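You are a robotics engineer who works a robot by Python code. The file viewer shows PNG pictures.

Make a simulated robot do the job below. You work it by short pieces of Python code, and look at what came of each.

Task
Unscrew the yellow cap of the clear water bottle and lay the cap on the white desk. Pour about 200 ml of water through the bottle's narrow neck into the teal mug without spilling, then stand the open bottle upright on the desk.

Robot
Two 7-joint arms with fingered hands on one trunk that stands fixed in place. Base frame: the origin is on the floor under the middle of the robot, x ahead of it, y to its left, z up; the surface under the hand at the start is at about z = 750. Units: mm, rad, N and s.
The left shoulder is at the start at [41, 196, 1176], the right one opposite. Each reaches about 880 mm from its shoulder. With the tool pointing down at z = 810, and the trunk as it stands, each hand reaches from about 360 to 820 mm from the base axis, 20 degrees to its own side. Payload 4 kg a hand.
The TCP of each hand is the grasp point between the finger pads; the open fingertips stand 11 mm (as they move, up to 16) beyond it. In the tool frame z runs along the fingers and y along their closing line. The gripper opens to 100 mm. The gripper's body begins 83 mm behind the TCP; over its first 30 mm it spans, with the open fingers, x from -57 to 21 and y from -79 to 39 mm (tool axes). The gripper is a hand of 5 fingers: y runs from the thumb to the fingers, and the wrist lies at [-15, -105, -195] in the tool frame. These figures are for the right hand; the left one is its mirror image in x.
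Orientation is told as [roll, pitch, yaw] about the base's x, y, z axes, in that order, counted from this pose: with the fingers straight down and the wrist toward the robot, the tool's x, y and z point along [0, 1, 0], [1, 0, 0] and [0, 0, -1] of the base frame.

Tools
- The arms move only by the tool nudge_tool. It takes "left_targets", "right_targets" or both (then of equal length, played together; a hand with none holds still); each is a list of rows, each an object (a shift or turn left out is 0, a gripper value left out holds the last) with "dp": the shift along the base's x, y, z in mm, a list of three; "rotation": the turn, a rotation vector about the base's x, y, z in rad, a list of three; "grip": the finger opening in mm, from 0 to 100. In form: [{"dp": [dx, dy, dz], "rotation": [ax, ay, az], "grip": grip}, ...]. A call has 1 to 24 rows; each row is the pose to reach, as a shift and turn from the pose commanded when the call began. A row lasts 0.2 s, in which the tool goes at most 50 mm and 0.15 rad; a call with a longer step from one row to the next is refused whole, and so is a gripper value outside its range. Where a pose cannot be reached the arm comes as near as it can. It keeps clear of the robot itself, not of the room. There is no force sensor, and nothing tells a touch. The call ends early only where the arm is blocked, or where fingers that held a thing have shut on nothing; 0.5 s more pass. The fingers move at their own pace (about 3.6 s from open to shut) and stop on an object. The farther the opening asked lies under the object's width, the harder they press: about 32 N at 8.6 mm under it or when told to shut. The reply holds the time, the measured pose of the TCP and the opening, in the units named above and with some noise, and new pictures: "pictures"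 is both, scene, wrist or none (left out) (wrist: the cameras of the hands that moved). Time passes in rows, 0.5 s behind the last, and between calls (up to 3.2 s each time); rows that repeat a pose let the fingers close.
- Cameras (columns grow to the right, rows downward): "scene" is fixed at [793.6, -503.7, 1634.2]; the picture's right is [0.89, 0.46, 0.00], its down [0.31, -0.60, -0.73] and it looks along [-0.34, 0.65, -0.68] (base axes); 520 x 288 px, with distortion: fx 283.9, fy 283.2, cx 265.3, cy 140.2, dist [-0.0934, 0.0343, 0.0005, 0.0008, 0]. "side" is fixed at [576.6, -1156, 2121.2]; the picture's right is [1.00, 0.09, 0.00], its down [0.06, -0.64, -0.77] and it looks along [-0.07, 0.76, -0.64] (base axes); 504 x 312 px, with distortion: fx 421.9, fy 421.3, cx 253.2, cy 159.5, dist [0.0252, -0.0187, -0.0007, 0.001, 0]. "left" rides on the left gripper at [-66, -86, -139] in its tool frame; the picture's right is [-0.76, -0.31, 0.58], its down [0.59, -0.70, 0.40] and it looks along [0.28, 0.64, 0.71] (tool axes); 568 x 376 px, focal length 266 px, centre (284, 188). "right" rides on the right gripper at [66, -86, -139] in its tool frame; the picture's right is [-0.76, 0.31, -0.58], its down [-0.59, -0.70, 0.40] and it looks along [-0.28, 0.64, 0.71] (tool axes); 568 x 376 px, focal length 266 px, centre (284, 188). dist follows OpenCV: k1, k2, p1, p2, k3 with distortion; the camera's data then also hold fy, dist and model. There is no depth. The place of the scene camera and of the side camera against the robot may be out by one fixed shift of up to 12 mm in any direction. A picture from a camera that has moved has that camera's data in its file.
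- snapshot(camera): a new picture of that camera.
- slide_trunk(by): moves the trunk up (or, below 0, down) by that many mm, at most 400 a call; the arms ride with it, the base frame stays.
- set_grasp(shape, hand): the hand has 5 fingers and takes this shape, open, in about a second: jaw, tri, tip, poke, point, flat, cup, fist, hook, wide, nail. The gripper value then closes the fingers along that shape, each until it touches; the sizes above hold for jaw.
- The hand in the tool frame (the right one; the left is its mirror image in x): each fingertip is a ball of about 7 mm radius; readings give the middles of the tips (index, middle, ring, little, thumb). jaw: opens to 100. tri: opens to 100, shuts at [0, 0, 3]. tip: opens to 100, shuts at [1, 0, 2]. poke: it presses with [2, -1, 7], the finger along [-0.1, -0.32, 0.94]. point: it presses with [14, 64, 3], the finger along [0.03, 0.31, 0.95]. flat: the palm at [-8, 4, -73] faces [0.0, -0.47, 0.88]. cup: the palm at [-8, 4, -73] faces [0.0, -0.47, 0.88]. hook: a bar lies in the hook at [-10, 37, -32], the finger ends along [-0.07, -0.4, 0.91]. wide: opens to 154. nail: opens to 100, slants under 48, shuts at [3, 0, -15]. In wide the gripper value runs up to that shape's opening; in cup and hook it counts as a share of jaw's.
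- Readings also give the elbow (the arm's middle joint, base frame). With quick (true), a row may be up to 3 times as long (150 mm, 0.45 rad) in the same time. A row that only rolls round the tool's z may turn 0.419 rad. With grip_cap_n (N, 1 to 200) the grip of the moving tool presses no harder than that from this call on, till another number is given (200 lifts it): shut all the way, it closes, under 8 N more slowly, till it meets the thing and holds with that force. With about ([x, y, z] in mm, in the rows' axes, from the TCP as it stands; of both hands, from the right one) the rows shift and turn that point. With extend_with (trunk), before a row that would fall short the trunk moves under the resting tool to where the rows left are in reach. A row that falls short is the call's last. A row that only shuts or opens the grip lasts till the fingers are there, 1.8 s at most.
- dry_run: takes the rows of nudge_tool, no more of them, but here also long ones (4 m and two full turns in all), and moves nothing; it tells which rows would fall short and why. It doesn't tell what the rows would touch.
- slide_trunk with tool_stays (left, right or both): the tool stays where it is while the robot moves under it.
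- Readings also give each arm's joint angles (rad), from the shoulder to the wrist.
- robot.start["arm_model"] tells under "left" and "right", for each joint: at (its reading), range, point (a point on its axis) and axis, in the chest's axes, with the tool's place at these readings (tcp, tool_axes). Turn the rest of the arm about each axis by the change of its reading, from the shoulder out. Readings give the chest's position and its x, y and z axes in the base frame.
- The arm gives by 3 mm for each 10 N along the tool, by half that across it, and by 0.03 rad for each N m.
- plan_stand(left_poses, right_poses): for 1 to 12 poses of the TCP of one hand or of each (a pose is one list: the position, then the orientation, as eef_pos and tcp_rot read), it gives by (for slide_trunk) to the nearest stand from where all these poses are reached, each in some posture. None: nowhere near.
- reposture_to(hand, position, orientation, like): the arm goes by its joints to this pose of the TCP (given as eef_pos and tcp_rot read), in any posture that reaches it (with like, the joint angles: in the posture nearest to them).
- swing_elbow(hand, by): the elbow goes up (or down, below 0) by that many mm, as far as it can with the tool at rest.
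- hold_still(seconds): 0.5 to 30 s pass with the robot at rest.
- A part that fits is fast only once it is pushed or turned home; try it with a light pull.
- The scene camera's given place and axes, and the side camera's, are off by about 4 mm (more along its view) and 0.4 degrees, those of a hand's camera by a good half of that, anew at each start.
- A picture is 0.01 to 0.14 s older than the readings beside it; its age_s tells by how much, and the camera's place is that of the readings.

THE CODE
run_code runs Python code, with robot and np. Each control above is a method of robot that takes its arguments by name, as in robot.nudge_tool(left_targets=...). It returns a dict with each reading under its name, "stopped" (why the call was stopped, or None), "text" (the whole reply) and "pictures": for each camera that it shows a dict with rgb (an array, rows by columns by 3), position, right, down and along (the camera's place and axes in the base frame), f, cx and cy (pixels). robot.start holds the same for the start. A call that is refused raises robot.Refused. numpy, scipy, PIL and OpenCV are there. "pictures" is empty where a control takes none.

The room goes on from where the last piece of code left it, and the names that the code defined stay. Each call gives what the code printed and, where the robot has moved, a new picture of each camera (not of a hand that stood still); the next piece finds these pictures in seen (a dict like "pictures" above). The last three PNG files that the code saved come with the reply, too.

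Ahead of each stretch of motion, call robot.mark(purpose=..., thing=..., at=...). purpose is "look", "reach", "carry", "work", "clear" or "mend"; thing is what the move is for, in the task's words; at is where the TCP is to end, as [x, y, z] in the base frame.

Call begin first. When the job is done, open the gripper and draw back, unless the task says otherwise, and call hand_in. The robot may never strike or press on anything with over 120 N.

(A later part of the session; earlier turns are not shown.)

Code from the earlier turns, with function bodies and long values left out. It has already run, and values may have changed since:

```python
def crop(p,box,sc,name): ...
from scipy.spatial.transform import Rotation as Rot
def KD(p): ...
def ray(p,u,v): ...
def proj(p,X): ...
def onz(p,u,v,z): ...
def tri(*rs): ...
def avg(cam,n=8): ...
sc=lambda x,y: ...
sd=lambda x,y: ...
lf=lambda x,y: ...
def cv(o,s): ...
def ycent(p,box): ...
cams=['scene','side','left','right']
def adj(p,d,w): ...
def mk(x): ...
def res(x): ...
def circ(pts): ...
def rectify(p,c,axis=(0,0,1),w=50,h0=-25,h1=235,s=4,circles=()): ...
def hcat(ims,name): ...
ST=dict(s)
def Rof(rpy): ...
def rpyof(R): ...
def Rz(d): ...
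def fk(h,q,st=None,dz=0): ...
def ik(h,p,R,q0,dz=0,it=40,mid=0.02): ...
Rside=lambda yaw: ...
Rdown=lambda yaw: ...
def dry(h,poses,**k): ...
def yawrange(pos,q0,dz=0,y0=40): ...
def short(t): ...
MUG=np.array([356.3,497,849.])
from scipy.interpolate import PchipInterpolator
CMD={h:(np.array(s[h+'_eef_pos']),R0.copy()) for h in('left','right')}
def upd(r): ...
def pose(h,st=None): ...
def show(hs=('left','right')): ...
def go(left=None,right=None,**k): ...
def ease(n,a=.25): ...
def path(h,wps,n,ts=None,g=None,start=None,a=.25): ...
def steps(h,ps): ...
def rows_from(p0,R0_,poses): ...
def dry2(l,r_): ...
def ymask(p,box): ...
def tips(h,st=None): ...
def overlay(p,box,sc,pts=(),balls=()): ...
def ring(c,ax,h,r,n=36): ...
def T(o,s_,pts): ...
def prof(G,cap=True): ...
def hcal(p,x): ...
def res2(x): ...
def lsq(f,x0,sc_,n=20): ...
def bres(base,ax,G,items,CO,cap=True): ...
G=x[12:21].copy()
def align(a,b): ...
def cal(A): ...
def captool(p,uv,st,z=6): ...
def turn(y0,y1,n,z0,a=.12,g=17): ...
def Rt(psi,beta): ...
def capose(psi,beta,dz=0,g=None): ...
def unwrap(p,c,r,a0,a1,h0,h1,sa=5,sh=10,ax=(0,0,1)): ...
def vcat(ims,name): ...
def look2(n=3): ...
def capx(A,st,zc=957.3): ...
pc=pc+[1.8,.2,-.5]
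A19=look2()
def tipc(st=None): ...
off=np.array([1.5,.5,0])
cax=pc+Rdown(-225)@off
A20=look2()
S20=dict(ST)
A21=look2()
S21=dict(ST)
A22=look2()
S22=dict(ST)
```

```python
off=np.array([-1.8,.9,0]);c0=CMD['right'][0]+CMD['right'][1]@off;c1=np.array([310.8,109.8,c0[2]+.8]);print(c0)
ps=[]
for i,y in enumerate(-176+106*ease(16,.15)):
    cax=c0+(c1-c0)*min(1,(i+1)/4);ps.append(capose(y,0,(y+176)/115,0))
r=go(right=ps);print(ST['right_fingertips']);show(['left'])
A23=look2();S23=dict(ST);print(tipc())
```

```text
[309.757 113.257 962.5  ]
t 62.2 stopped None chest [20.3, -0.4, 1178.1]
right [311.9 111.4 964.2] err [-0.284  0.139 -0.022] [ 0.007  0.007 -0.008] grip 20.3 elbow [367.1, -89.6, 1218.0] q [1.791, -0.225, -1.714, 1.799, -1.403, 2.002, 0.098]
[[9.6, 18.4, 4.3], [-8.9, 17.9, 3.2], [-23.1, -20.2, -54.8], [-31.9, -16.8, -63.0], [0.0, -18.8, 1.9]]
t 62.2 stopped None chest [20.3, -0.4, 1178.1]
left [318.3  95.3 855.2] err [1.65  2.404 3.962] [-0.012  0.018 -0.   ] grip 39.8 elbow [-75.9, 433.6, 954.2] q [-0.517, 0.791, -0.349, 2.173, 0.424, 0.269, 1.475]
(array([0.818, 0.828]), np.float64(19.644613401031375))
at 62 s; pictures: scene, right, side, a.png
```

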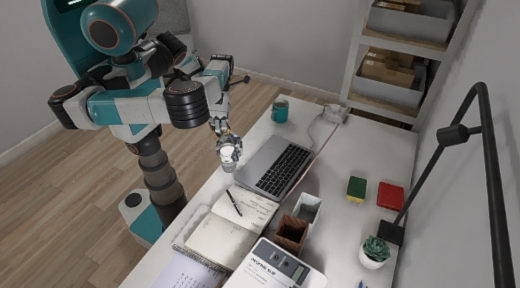

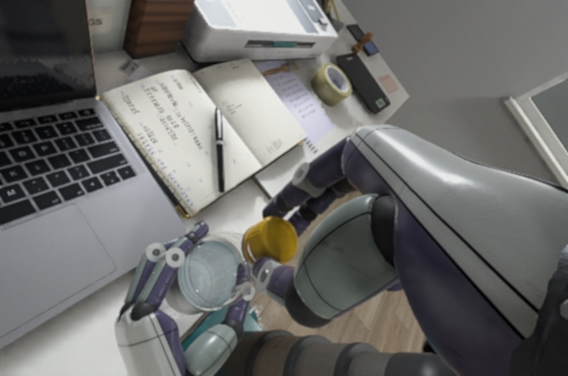

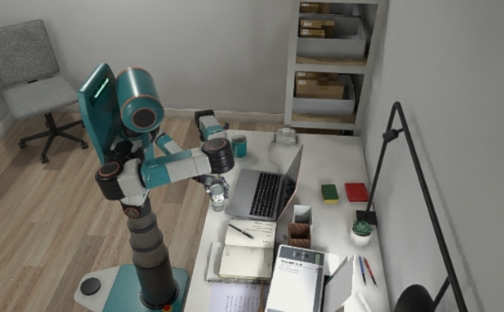

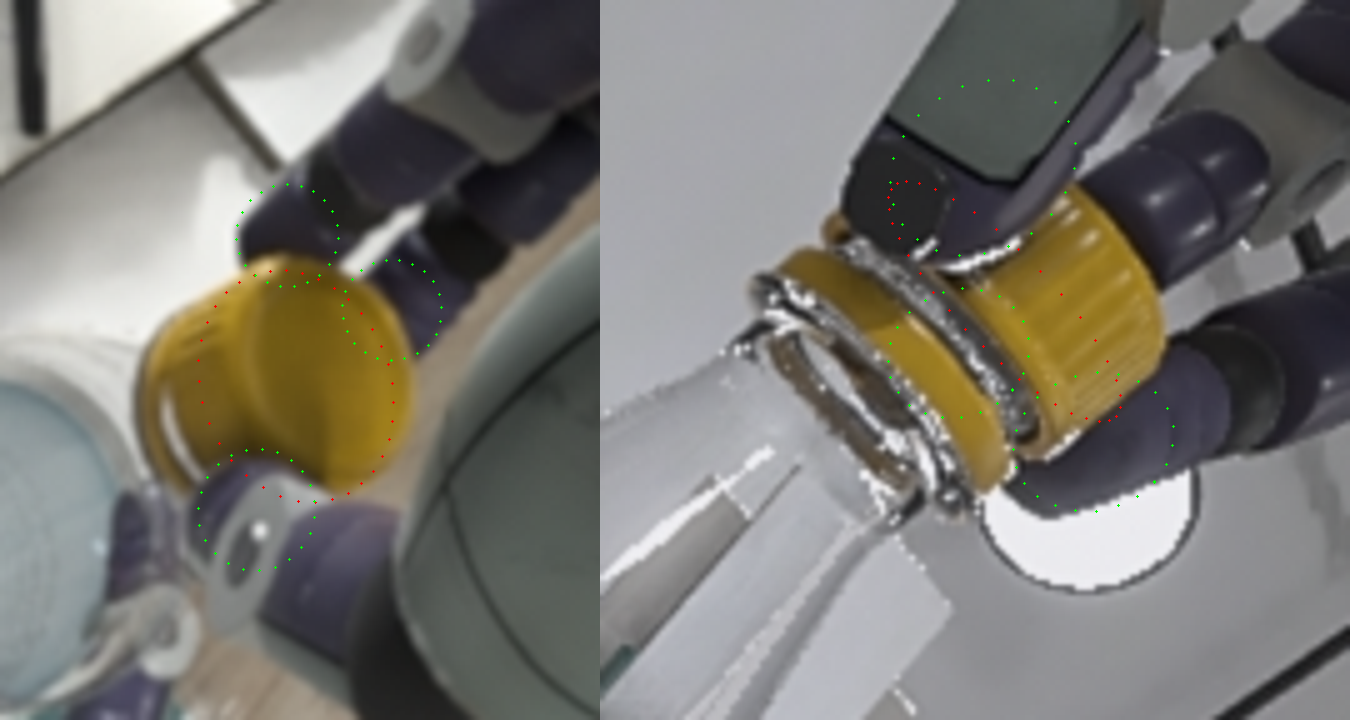

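```python
off=np.array([.6,.8,0]);c0=CMD['right'][0]+CMD['right'][1]@off;c1=np.array([311.3,110.3,c0[2]]);print(c0)
def stroke(y0,y1,n):
    global cax
    ps=[]
    for i,y in enumerate(y0+(y1-y0)*ease(n,.1)):
        cax=c0+(c1-c0)*min(1,(i+1)/5);ps.append(capose(y,0,(y-y0)/115,0))
    return ps
for y1 in(105,100,95,90):
    ps=stroke(-70,y1,24);t=short(dry('right',ps));print(y1,t[:120],steps('right',ps))
    if t.startswith('every'):break
if t.startswith('every'):
    r=go(right=ps);print(ST['right_fingertips']);show(['left'])
    A24=look2();S24=dict(ST);print(tipc())
```

```text
[313.021 110.715 964.222]
105 every row is in reach (np.float64(0.4534497756857343), 0.14140399032361523)
t 68.3 stopped None chest [20.9, -0.5, 1177.5]
right [313.9 110.3 965.4] err [ 1.813  0.617 -0.343] [-0.     0.001 -0.007] grip 22.8 elbow [287.7, -161.4, 1415.9] q [2.487, -0.044, -2.459, 2.117, -2.349, -0.304, -2.047]
[[9.5, 19.1, 3.6], [-9.2, 16.4, 1.7], [-23.1, -20.2, -54.8], [-31.9, -16.8, -63.0], [0.8, -17.8, 2.4]]
t 68.3 stopped None chest [20.9, -0.5, 1177.5]
left [317.7  93.9 855.2] err [1.05  1.004 3.962] [-0.012  0.014 -0.001] grip 38.7 elbow [-71.4, 431.8, 956.4] q [-0.52, 0.789, -0.349, 2.169, 0.421, 0.274, 1.471]
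(array([2.53 , 1.268]), np.float64(19.146074336872946))
at 68 s; pictures: scene, right, side, a.png
```

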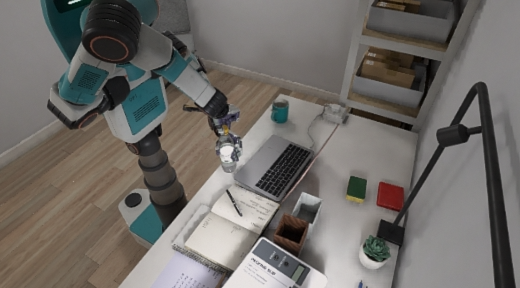

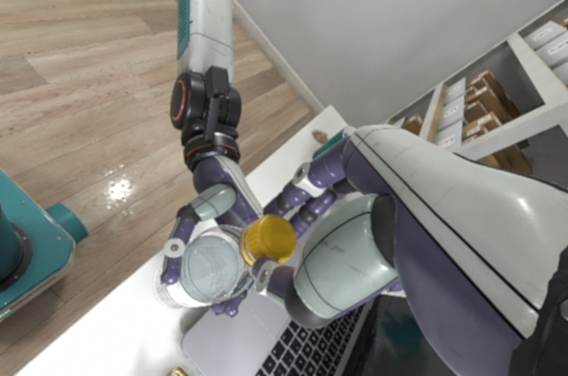

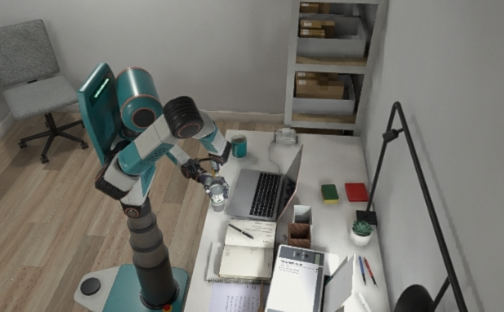

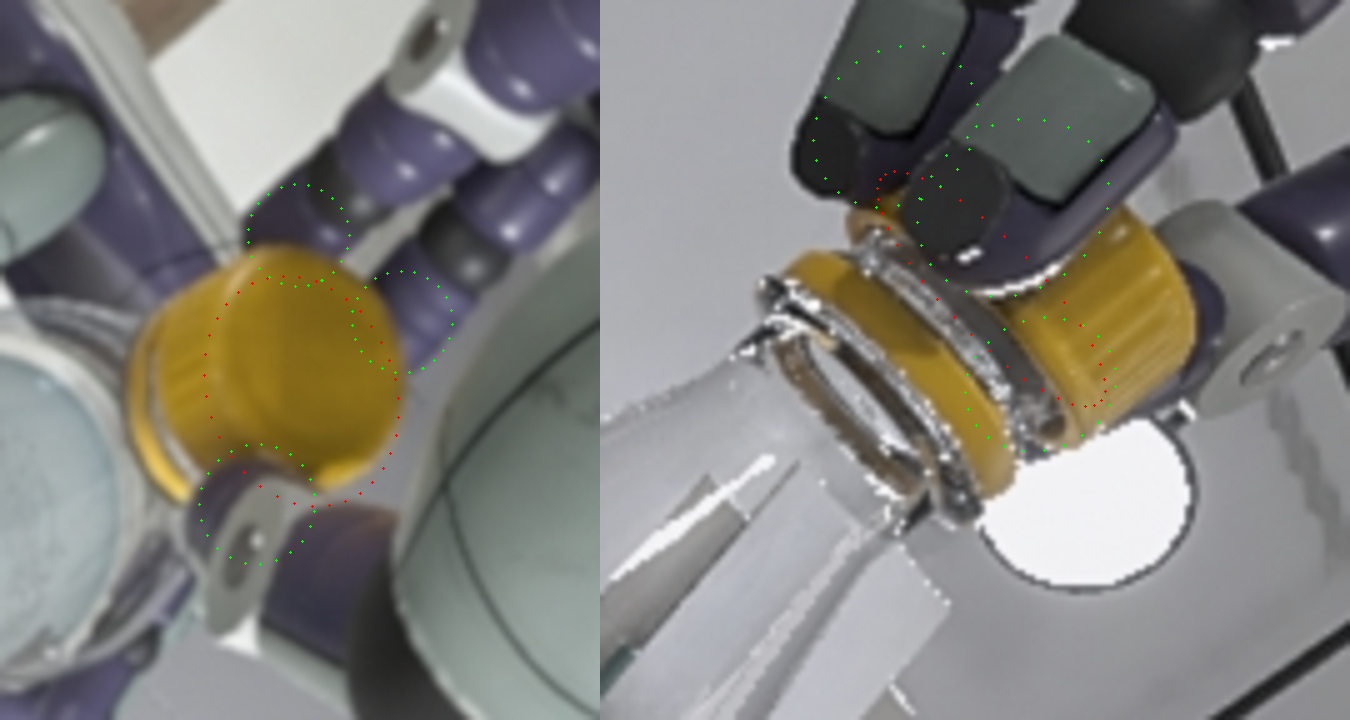

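```python
p,R=CMD['right'][:2];cax=p+R@off
print(short(dry('right',[capose(y,0,0,0) for y in range(115,340,10)])))
r=go(right=[(p+[0,0,2],R,0),(p+[0,0,4],R,0)]);print(ST['right_fingertips']);show(['left'])
A25=look2();S25=dict(ST)
hcat([overlay(A24['left'],(370,60,480,180),6),overlay(A25['left'],(370,60,480,180),6)],'b.png')
```

```text
right hand would fall short: row 7, 8, 9, 10, 11, 12, 13, 14, 15, 16, 17, 18, 19, 20, 21, 22, 23 (row 7: the arm would meet the robot's body; short by 0.0 mm and 0.052 rad; another posture of the arm reaches the last pose; with extend_with the robot looks for a place from which the rows are in reach)
t 69.2 stopped None chest [21.3, -0.7, 1178.5]
right [311.9 110.4 969.1] err [-0.187  0.717 -0.643] [-0.     0.001 -0.007] grip 23.3 elbow [286.1, -167.4, 1419.0] q [2.489, -0.026, -2.44, 2.122, -2.423, -0.291, -1.972]
[[8.1, 20.9, 3.4], [-8.9, 16.8, 2.4], [-23.1, -20.2, -54.8], [-31.9, -16.8, -63.0], [0.8, -17.8, 2.4]]
t 69.2 stopped None chest [21.3, -0.7, 1178.5]
left [317.3  94.4 855.1] err [0.65  1.504 3.862] [-0.012  0.014 -0.001] grip 38.7 elbow [-76.5, 432.3, 951.1] q [-0.522, 0.791, -0.347, 2.173, 0.421, 0.274, 1.471]
at 69 s; pictures: scene, right, side, a.png, b.png
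```

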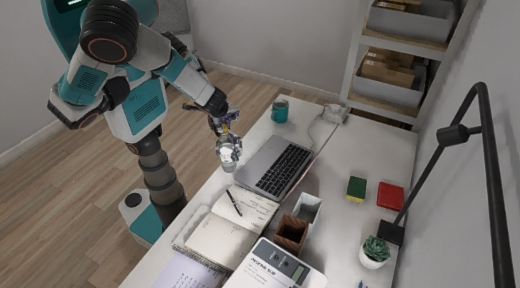

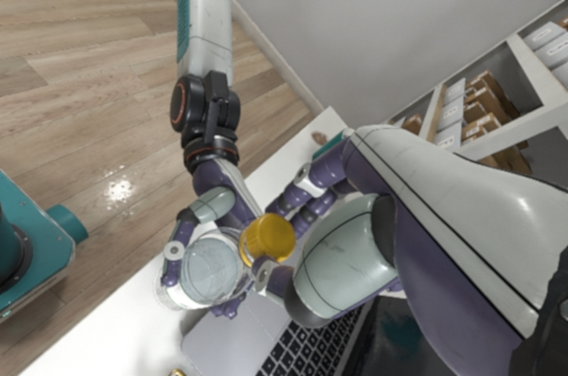

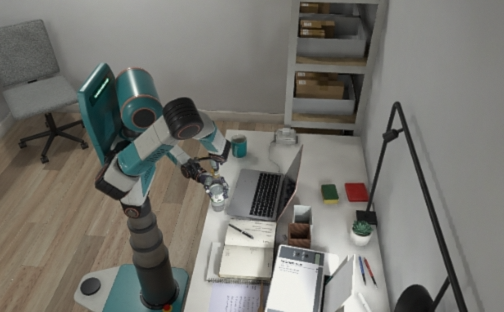

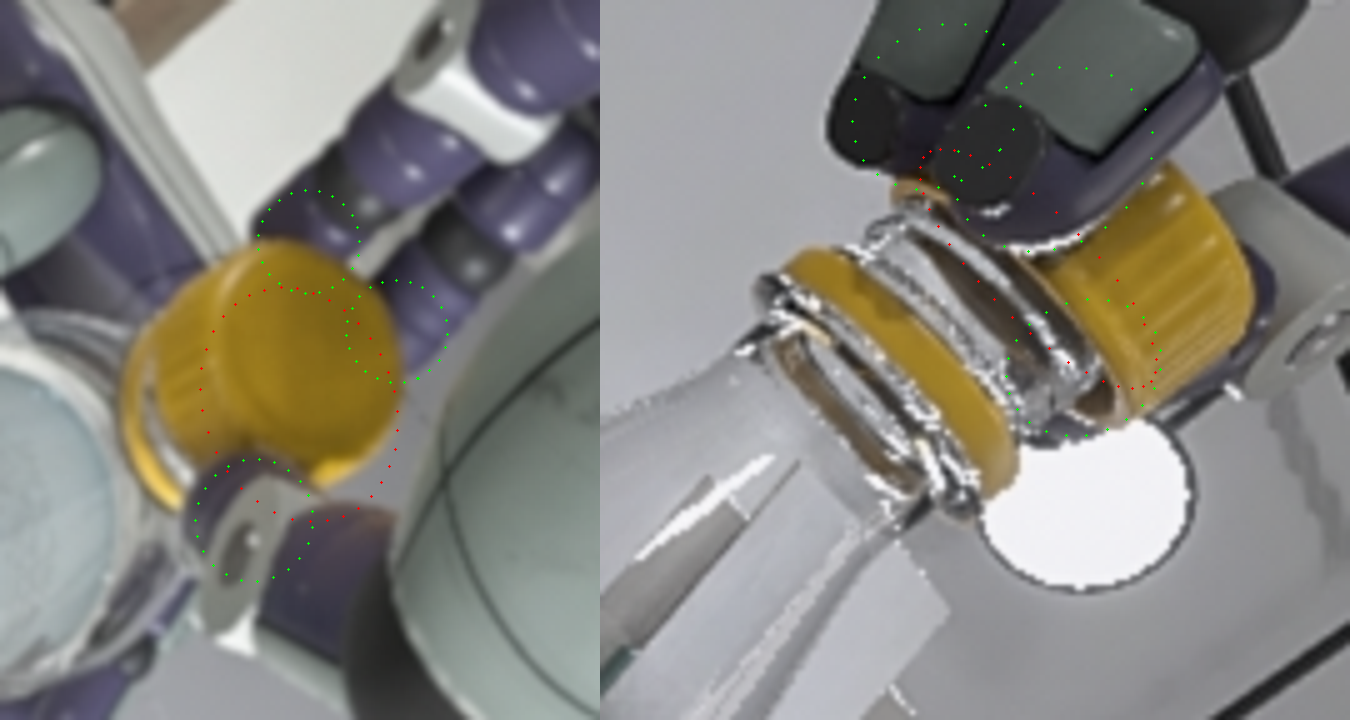

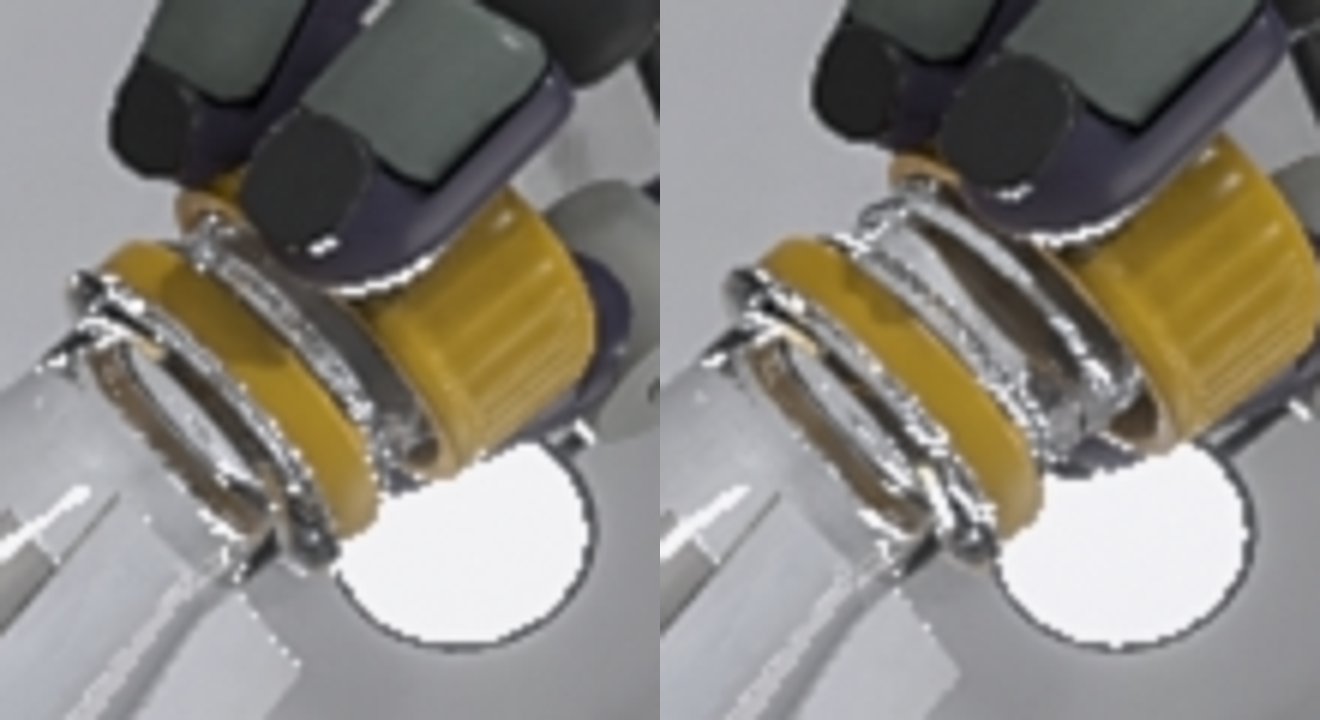

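```python
if 'SYNC' not in globals():
    CMD['left']=(CMD['left'][0]+[1.3,2.3,-1.3],Rot.from_rotvec([-.013,.016,0]).as_matrix()@CMD['left'][1]);SYNC=1
pm,Rm=pose('left')
bT=Rm.T@(np.array([311.3,110.5,750])-pm);aT=Rm.T@[0,0,1.];print(bT,aT)
HL=213.5
def vol(tilt,rin=30.3,rn=10.8,head=0):
    h=np.arange(1.25,HL,.5);r_=np.interp(h,[1,4,9,128,187,HL],[rin-8,rin-3,rin,rin,rn+1,rn]);t=np.radians(tilt)
    # level measured across the axis (up positive) at station h
    u=-rn+(head+(HL-h)*np.cos(t))/np.sin(t);u=np.clip(u/r_,-1,1)
    return ((r_**2)*(np.arcsin(u)+np.pi/2+u*np.sqrt(1-u*u))).sum()*.5/1000
for rin in(29.3,30.3,31.2):print(rin,'V0',round(np.pi*rin**2*101/1000),[(t,round(vol(t,rin))) for t in(70,76,78,80,82,84,86,88,90,91,92,93,94,96)])
def Rup(yaw):
    R=Rside(yaw);return align(R@aT,np.array([0,0,1.]))@R
def pourpose(yaw,tilt,mouth,gam=20):
    d=Rz(yaw-gam)@[1,0,0];R=Rot.from_rotvec(np.cross([0,0,1],d)*np.radians(tilt)).as_matrix()@Rup(yaw)
    return (np.array(mouth)-R@(bT+aT*HL),R,0)
for yaw in(-45,-55,-65,-75):
    d=Rz(yaw-20)@[1,0,0]
    l=[(CMD['left'][0]+[0,60,80],Rup(-75),0),([320,480,995],Rup(yaw),0)]+[pourpose(yaw,t,MUG-d*b+[0,0,z]) for t,b,z in[(30,70,190),(65,25,80),(80,15,35),(95,15,25)]]
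    print(yaw,short(dry('left',l)));q=np.array(ST['left_joint angles'])
    for p,R,g in l:
        q,e=ik('left',np.array(p,float),R,q,it=80)
    print('  ',p,q,e,fk('left',q)[2][[3,5]].round().ravel())
p=CMD['right'][0]
for y in(105,90,120):print(y,short(dry('right',[(p+[0,-10,25],Rdown(105),0),([311,10,950],Rdown(y),0),([311,10,850],Rdown(y),0),([311,10,760],Rdown(y),0)])))
C=cal(A23)
print('book',[onz(C['right'],*uv,760).round() for uv in[(186,219),(255,178),(270,197),(303,142)]])
```

```text
[105.449  -7.225 -13.021] [-0.998  0.053 -0.039]
29.3 V0 272 [(70, 405), (76, 368), (78, 346), (80, 316), (82, 277), (84, 236), (86, 192), (88, 149), (90, 108), (91, 88), (92, 70), (93, 53), (94, 38), (96, 16)]
30.3 V0 291 [(70, 431), (76, 391), (78, 367), (80, 334), (82, 294), (84, 251), (86, 206), (88, 161), (90, 119), (91, 98), (92, 79), (93, 61), (94, 45), (96, 20)]
31.2 V0 309 [(70, 454), (76, 411), (78, 386), (80, 351), (82, 309), (84, 265), (86, 219), (88, 173), (90, 128), (91, 107), (92, 87), (93, 68), (94, 51), (96, 24)]
-45 every row is in reach
   [310.452 612.814 867.997] [-0.478  0.496  0.967  2.026 -2.352  0.946  2.971] 1.075685509547258e-05 [ -96.  381.  921.  161.  543. 1016.]
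-55 every row is in reach
   [331.259 619.016 867.997] [-0.744  0.745  0.916  1.901 -2.067  0.667  2.935] 1.1107633729469902e-06 [-118.  446. 1002.  172.  576. 1016.]
-65 every row is in reach
   [352.827 621.51  867.997] [-1.084  1.009  0.932  1.768 -1.556  0.365  2.636] 5.045597016547722e-07 [-100.  499. 1095.  188.  607. 1016.]
-75 every row is in reach
   [374.501 620.222 867.997] [-1.06   1.107  0.896  1.629 -1.063  0.443  2.109] 1.0155516876579473e-07 [ -71.  513. 1104.  210.  634. 1016.]
105 right hand would fall short: row 3, 4 (row 3: joint 3, 5 at its end (1 is at the shoulder); short by 40.0 mm and 0.0 rad; another posture of the arm reaches the last pose; with extend_with the robot looks for a place from which the rows are in reach)
90 every row is in reach
120 right hand would fall short: row 2, 3, 4 (row 2: joint 3, 5 at its end (1 is at the shoulder); short by 10.0 mm and 0.017 rad; another posture of the arm reaches the last pose; with extend_with the robot looks for a place from which the rows are in reach)
book [array([372.,  58., 760.]), array([363., -80., 760.]), array([322., -81., 760.]), array([ 366., -247.,  760.])]
at 69 s; pictures: scene, side
```

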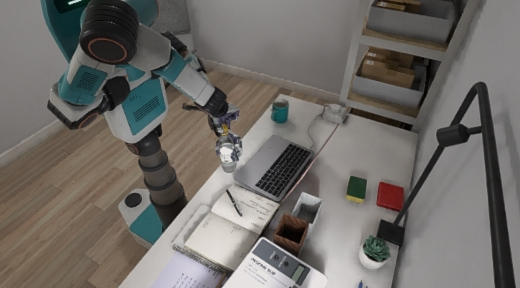

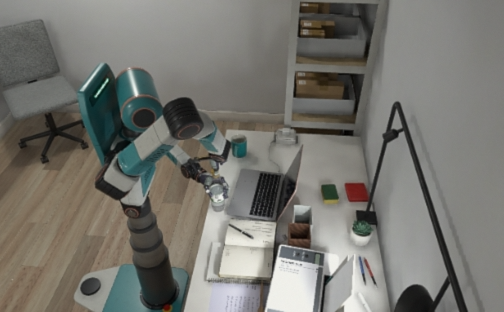

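```python
YAW=-62;DIR=Rz(YAW-20)@[1,0,0]
p=CMD['right'][0];pcap=np.array([314,50,763.])
for yend in(60,45,75,30):
    rr=[(p+[0,0,5],Rdown(105),0),(p+[0,0,14],Rdown(105),0)]
    rr+=path('right',[(p+[0,-10,24],Rdown(104)),([313,55,975],Rdown(96)),([314,50,880],Rdown(yend*.6+38)),(pcap,Rdown(yend))],22,ts=[.015,.2,.55,1],g=0,start=rr[-1][:2])
    p0,Ra=CMD['left'][:2]
    l=[(p0,Ra,0),(p0+[0,0,3],Ra,0),(p0+[0,0,8],Ra,0),(p0+[0,0,13],Ra,0)]
    l+=path('left',[(p0+[0,25,32],Rup(-75)),([322,300,965],Rup(-70)),([332,470,990],Rup(-65)),([342,610,985],Rup(YAW))],20,ts=[.06,.42,.75,1],g=0,start=l[-1][:2],a=.3)
    t=dry2(l,rr);print(yend,t,steps('left',l),steps('right',rr))
    if t.startswith('every'):break
for a,b in list(zip(l,rr))[:14]:print(a[0].round(),b[0].round())
```

```text
60 every row is in reach (np.float64(40.51150619295144), 0.022829628743989933) (np.float64(18.970687855492656), 0.07506448952420619)
[318.  95. 850.] [312. 110. 975.]
[318.  95. 853.] [312. 110. 984.]
[318.  95. 858.] [312. 106. 989.]
[318.  95. 863.] [312.  97. 994.]
[318.  98. 865.] [312.  86. 993.]
[318. 105. 871.] [312.  74. 990.]
[318. 118. 880.] [313.  62. 984.]
[318. 136. 892.] [313.  55. 975.]
[318. 162. 907.] [313.  53. 964.]
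[319. 195. 925.] [313.  52. 949.]
[320. 231. 942.] [314.  51. 932.]
[321. 268. 956.] [314.  50. 913.]
[322. 305. 966.] [314.  50. 894.]
[324. 341. 974.] [314.  50. 877.]
at 69 s; pictures: scene, side
```

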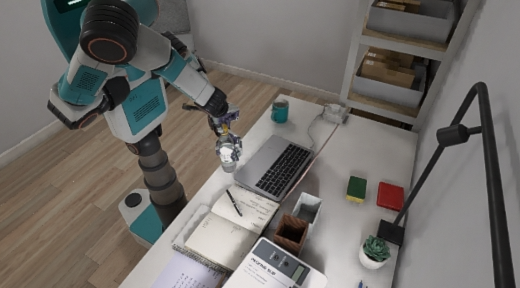

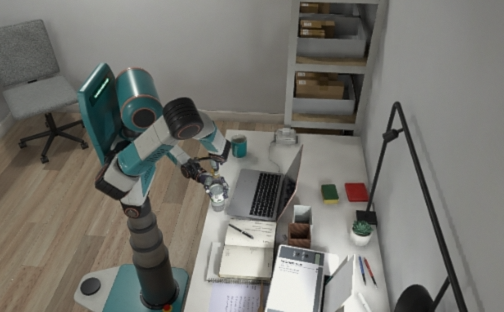

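```python
rr=[(p+[0,0,5],Rdown(105),0),(p+[0,0,16],Rdown(105),0)]
rr+=path('right',[(p+[0,-10,32],Rdown(104)),([313,55,984],Rdown(96)),([314,50,880],Rdown(74)),(pcap,Rdown(60))],22,ts=[.015,.2,.55,1],g=0,start=rr[-1][:2])
t=dry2(l,rr);print(t)
if t.startswith('every'):
    robot.mark(purpose='carry',thing='yellow cap',at=pcap.tolist())
    r=go(left=l,right=rr);print(ST['right_fingertips'],ST['left_fingertips'])
    A26={c:avg(c,4) for c in cams};S26=dict(ST)
    pm,Rm=pose('left');C=cal(A26)
    hcat([rectify(C[c],pm+Rm@bT,Rm@aT,s=4,w=45,circles=[(HL,12.5),(200,15.2),(110,31.7),(10,31.7)]) for c in('left','scene','side')],'c.png')
    hcat([overlay(A26['right'],(190,150,370,330),4),overlay(A26['scene'],(190,120,280,210),8)],'b.png')
```

```text
every row is in reach
t 75.1 stopped None chest [21.9, 0.8, 1177.5]
left [341.2 609.9 983.2] err [-0.8 -0.1 -1.8] [ 0.004  0.001 -0.001] grip 39.3 elbow [-46.2, 514.2, 1079.1] q [-0.845, 1.126, 0.716, 1.154, -0.014, 1.182, 2.717]
right [314.4  51.3 762. ] err [ 0.4  1.3 -1. ] [-0.007  0.003 -0.005] grip 23.3 elbow [337.2, -335.3, 1073.4] q [1.356, 0.497, -2.061, 2.204, -2.78, 0.885, -2.007]
[[8.7, 20.1, 4.3], [-8.9, 16.8, 2.4], [-23.1, -20.2, -54.8], [-31.9, -16.8, -63.0], [-0.4, -18.6, 1.4]] [[-6.2, 28.6, 3.8], [10.7, 22.5, 2.8], [26.9, 23.7, -0.4], [41.4, 33.3, -13.2], [-1.6, -30.2, 2.5]]
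at 75 s; pictures: scene, right, left, side, c.png, b.png
```

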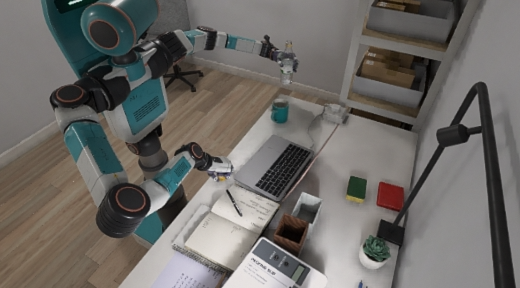

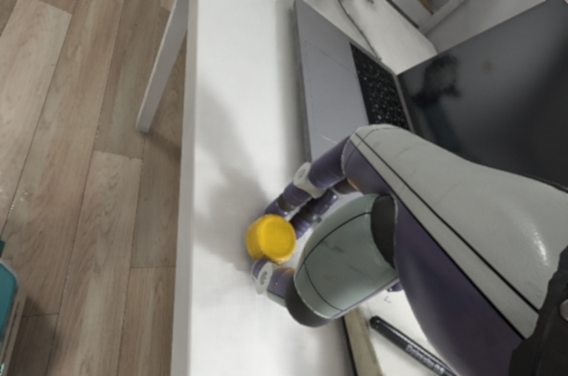

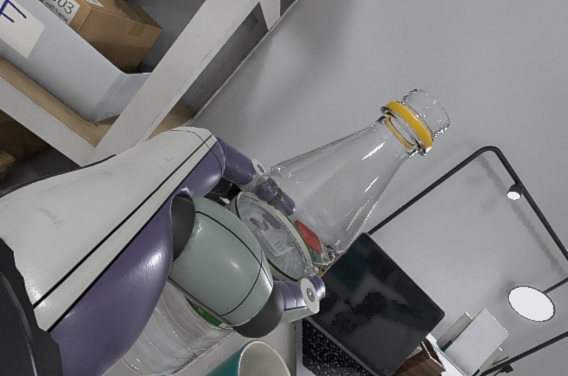

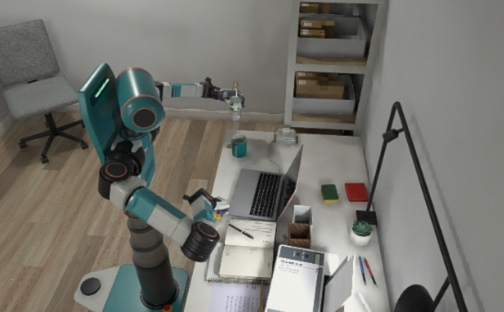

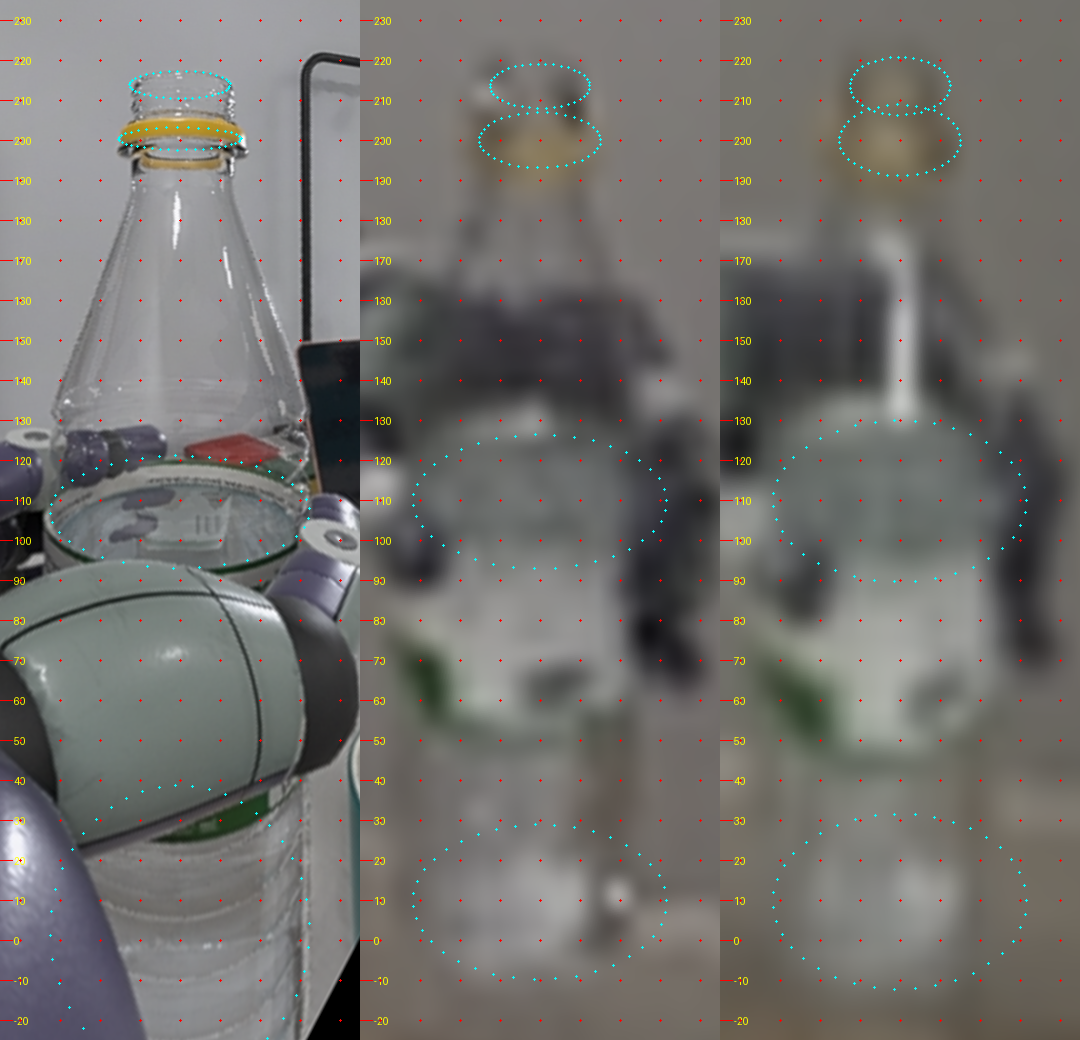

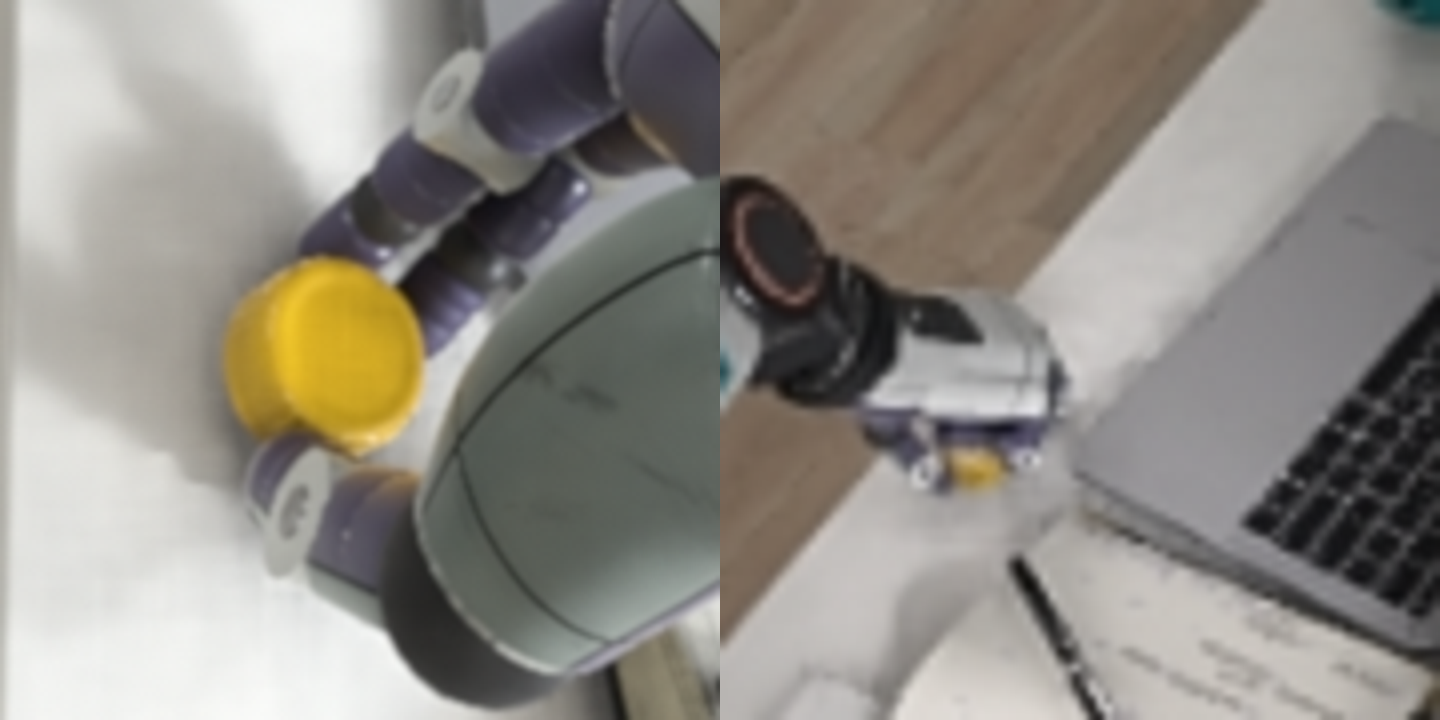

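```python
R=Rdown(60);pd=pcap+[0,0,-3]
robot.mark(purpose='clear',thing='yellow cap',at=[320,0,900])
rr=[(pd,R,0),(pd,R,42)]+path('right',[(pd+[0,0,30],R),([320,0,900],Rdown(50))],7,g=55,start=(pd,R),a=.4)
print(short(dry('right',rr)))
r=go(right=rr)
A27={c:avg(c,3) for c in('right','scene')}
hcat([overlay(A27['right'],(130,100,370,340),3),overlay(A27['scene'],(190,120,280,210),8)],'b.png')
p0,Ra=CMD['left'][:2];m0=p0+Ra@(bT+aT*HL);print(m0,(m0-MUG)@DIR)
def mouth(t):
    ks=[0,30,55,70,80,100];ms=[m0,MUG-DIR*65+[0,0,178],MUG-DIR*28+[0,0,90],MUG-DIR*17+[0,0,48],MUG-DIR*15+[0,0,35],MUG-DIR*15+[0,0,28]]
    return PchipInterpolator(ks,ms)(t)
for t in(0,15,30,45,55,65,70,75,80,85,90,95):
    p,R,_=pourpose(YAW,t,mouth(t));h,r_=prof(np.r_[31.7,215.5,G[2:4],128,9,16],cap=False)
    pts=np.concatenate([ring(p+R@bT,R@aT,a,b,24) for a,b in zip(h,r_)]);rimp=ring(MUG,[0,0,1],0,39.5,60)
    tp=p+np.array(ST['left_fingertips'])@R.T
    print(t,p.round(),'rim gap',np.linalg.norm(pts[:,None]-rimp,axis=2).min().round(1),'low',pts[:,2].min().round(),'tips',np.linalg.norm(tp[:,:2]-MUG[:2],axis=1).min().round())
print(short(dry('left',[pourpose(YAW,t,mouth(t)) for t in np.linspace(4,98,24)])))
q=np.array(ST['left_joint angles'])
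for t in range(0,100,8):
    p,R,_=pourpose(YAW,t,mouth(t));q,e=ik('left',p,R,q);print(t,q,round(e,4),fk('left',q)[2][3].round())
```

```text
every row is in reach
t 78.2 stopped None chest [21.5, 0.9, 1177.6]
right [320.8   2.9 894.1] err [ 0.8  2.9 -5.9] [-0.002  0.003  0.005] grip 55.9 elbow [322.8, -392.8, 1164.3] q [1.635, 0.684, -1.937, 2.512, -2.491, 1.054, -1.932]
[ 332.521  624.33  1093.4  ] -129.40057303832336
0 [342. 610. 985.] rim gap 69.3 low 880.0 tips 104.0
15 [347. 604. 956.] rim gap 77.2 low 852.0 tips 98.0
30 [349. 603. 925.] rim gap 79.4 low 830.0 tips 97.0
45 [349. 603. 887.] rim gap 57.7 low 805.0 tips 99.0
55 [349. 605. 864.] rim gap 41.4 low 794.0 tips 103.0
65 [348. 608. 848.] rim gap 25.8 low 792.0 tips 108.0
70 [348. 610. 845.] rim gap 20.1 low 797.0 tips 111.0
75 [347. 613. 846.] rim gap 16.7 low 805.0 tips 115.0
80 [347. 616. 850.] rim gap 15.4 low 817.0 tips 118.0
85 [347. 618. 856.] rim gap 16.1 low 832.0 tips 120.0
90 [346. 620. 864.] rim gap 15.0 low 847.0 tips 121.0
95 [346. 621. 872.] rim gap 14.8 low 853.0 tips 122.0
every row is in reach
0 [-0.845  1.127  0.714  1.158 -0.008  1.175  2.716] 0.0 [ -48.  515. 1079.]
8 [-0.869  1.126  0.741  1.187 -0.086  1.126  2.64 ] 0.0 [ -50.  515. 1082.]
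16 [-0.883  1.117  0.767  1.221 -0.176  1.069  2.574] 0.0 [ -54.  515. 1082.]
24 [-0.891  1.103  0.79   1.261 -0.274  1.007  2.516] 0.0 [ -58.  513. 1081.]
32 [-0.897  1.085  0.811  1.306 -0.38   0.941  2.467] 0.0 [ -63.  511. 1079.]
40 [-0.894  1.063  0.812  1.352 -0.485  0.867  2.416] 0.0 [ -69.  507. 1075.]
48 [-0.889  1.041  0.802  1.401 -0.591  0.785  2.367] 0.0 [ -74.  504. 1070.]
56 [-0.896  1.022  0.801  1.455 -0.701  0.699  2.335] 0.0 [ -79.  501. 1068.]
64 [-0.915  1.008  0.803  1.514 -0.819  0.607  2.322] 0.0 [ -85.  499. 1068.]
72 [-0.96   1.003  0.824  1.582 -0.953  0.512  2.345] 0.0 [ -91.  498. 1073.]
80 [-1.038  1.009  0.87   1.66  -1.122  0.417  2.425] 0.0 [ -97.  500. 1086.]
88 [-1.071  0.992  0.918  1.745 -1.435  0.379  2.627] 0.0 [-104.  497. 1090.]
96 [-0.982  0.927  0.934  1.832 -1.808  0.461  2.821] 0.0 [-112.  486. 1068.]
at 78 s; pictures: scene, right, side, b.png
```

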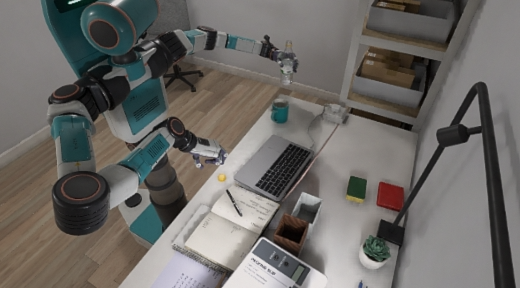

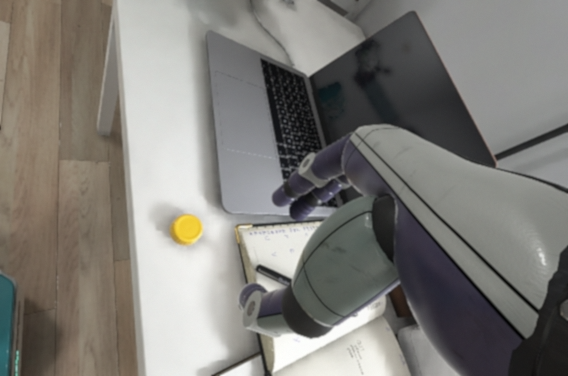

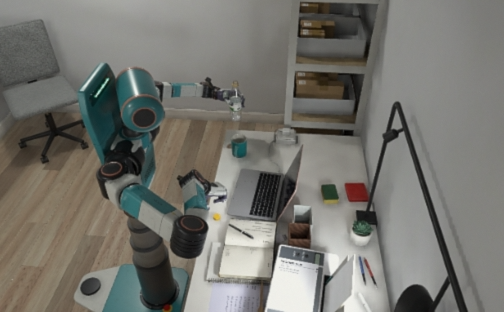

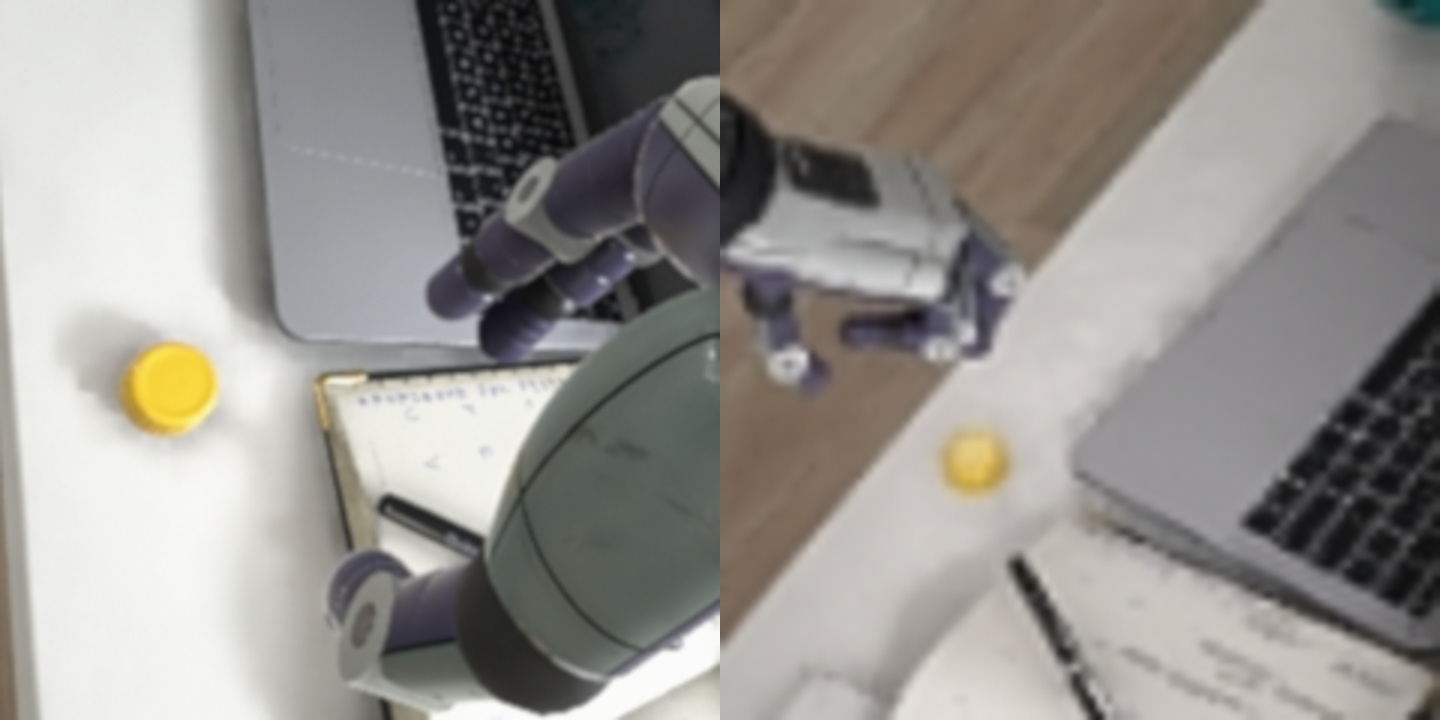

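```python
robot.mark(purpose='work',thing='water into the teal mug',at=pourpose(YAW,91,mouth(91))[0].tolist())
ps=[pourpose(YAW,t,mouth(t)) for t in 68*ease(17,.35)];print(steps('left',ps))
r=go(left=ps);print(ST['left_fingertips']);TILT=68
def lookp(n=4):
    A={c:avg(c,n) for c in('left','scene','side')};C=cal(A);pm,Rm=pose('left');b,a=pm+Rm@bT,Rm@aT
    pts=np.r_[ring(MUG,[0,0,1],0,39.5),ring(b,a,HL,12.5,20),ring(b,a,110,31.7,24),ring(b,a,8,31.7,24)]
    overlay(C['left'],(100,30,568,376),3,pts).save('a.png')
    hcat([overlay(C['scene'],(255,70,320,135),10,pts),overlay(C['side'],(210,105,270,165),11,pts)],'b.png')
    print('tilt',np.degrees(np.arccos(a[2])),'mouth',b+a*HL);return A
A28=lookp();S28=dict(ST)
```

```text
(np.float64(16.78726600026963), 0.10740487704580512)
t 82.0 stopped None chest [22.0, 1.1, 1177.7]
left [348.1 607.2 845.8] err [ 0.132 -2.2   -0.143] [ 0.001 -0.002 -0.001] grip 38.6 elbow [-89.2, 495.1, 1063.4] q [-0.902, 0.984, 0.813, 1.552, -0.935, 0.578, 2.358]
[[-6.2, 28.6, 3.8], [10.7, 22.5, 2.8], [28.9, 24.3, -0.3], [42.0, 32.9, -12.4], [-0.6, -30.3, 3.6]]
tilt 68.02319999194086 mouth [353.781 512.356 900.737]
at 82 s; pictures: scene, left, side, a.png, b.png
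```

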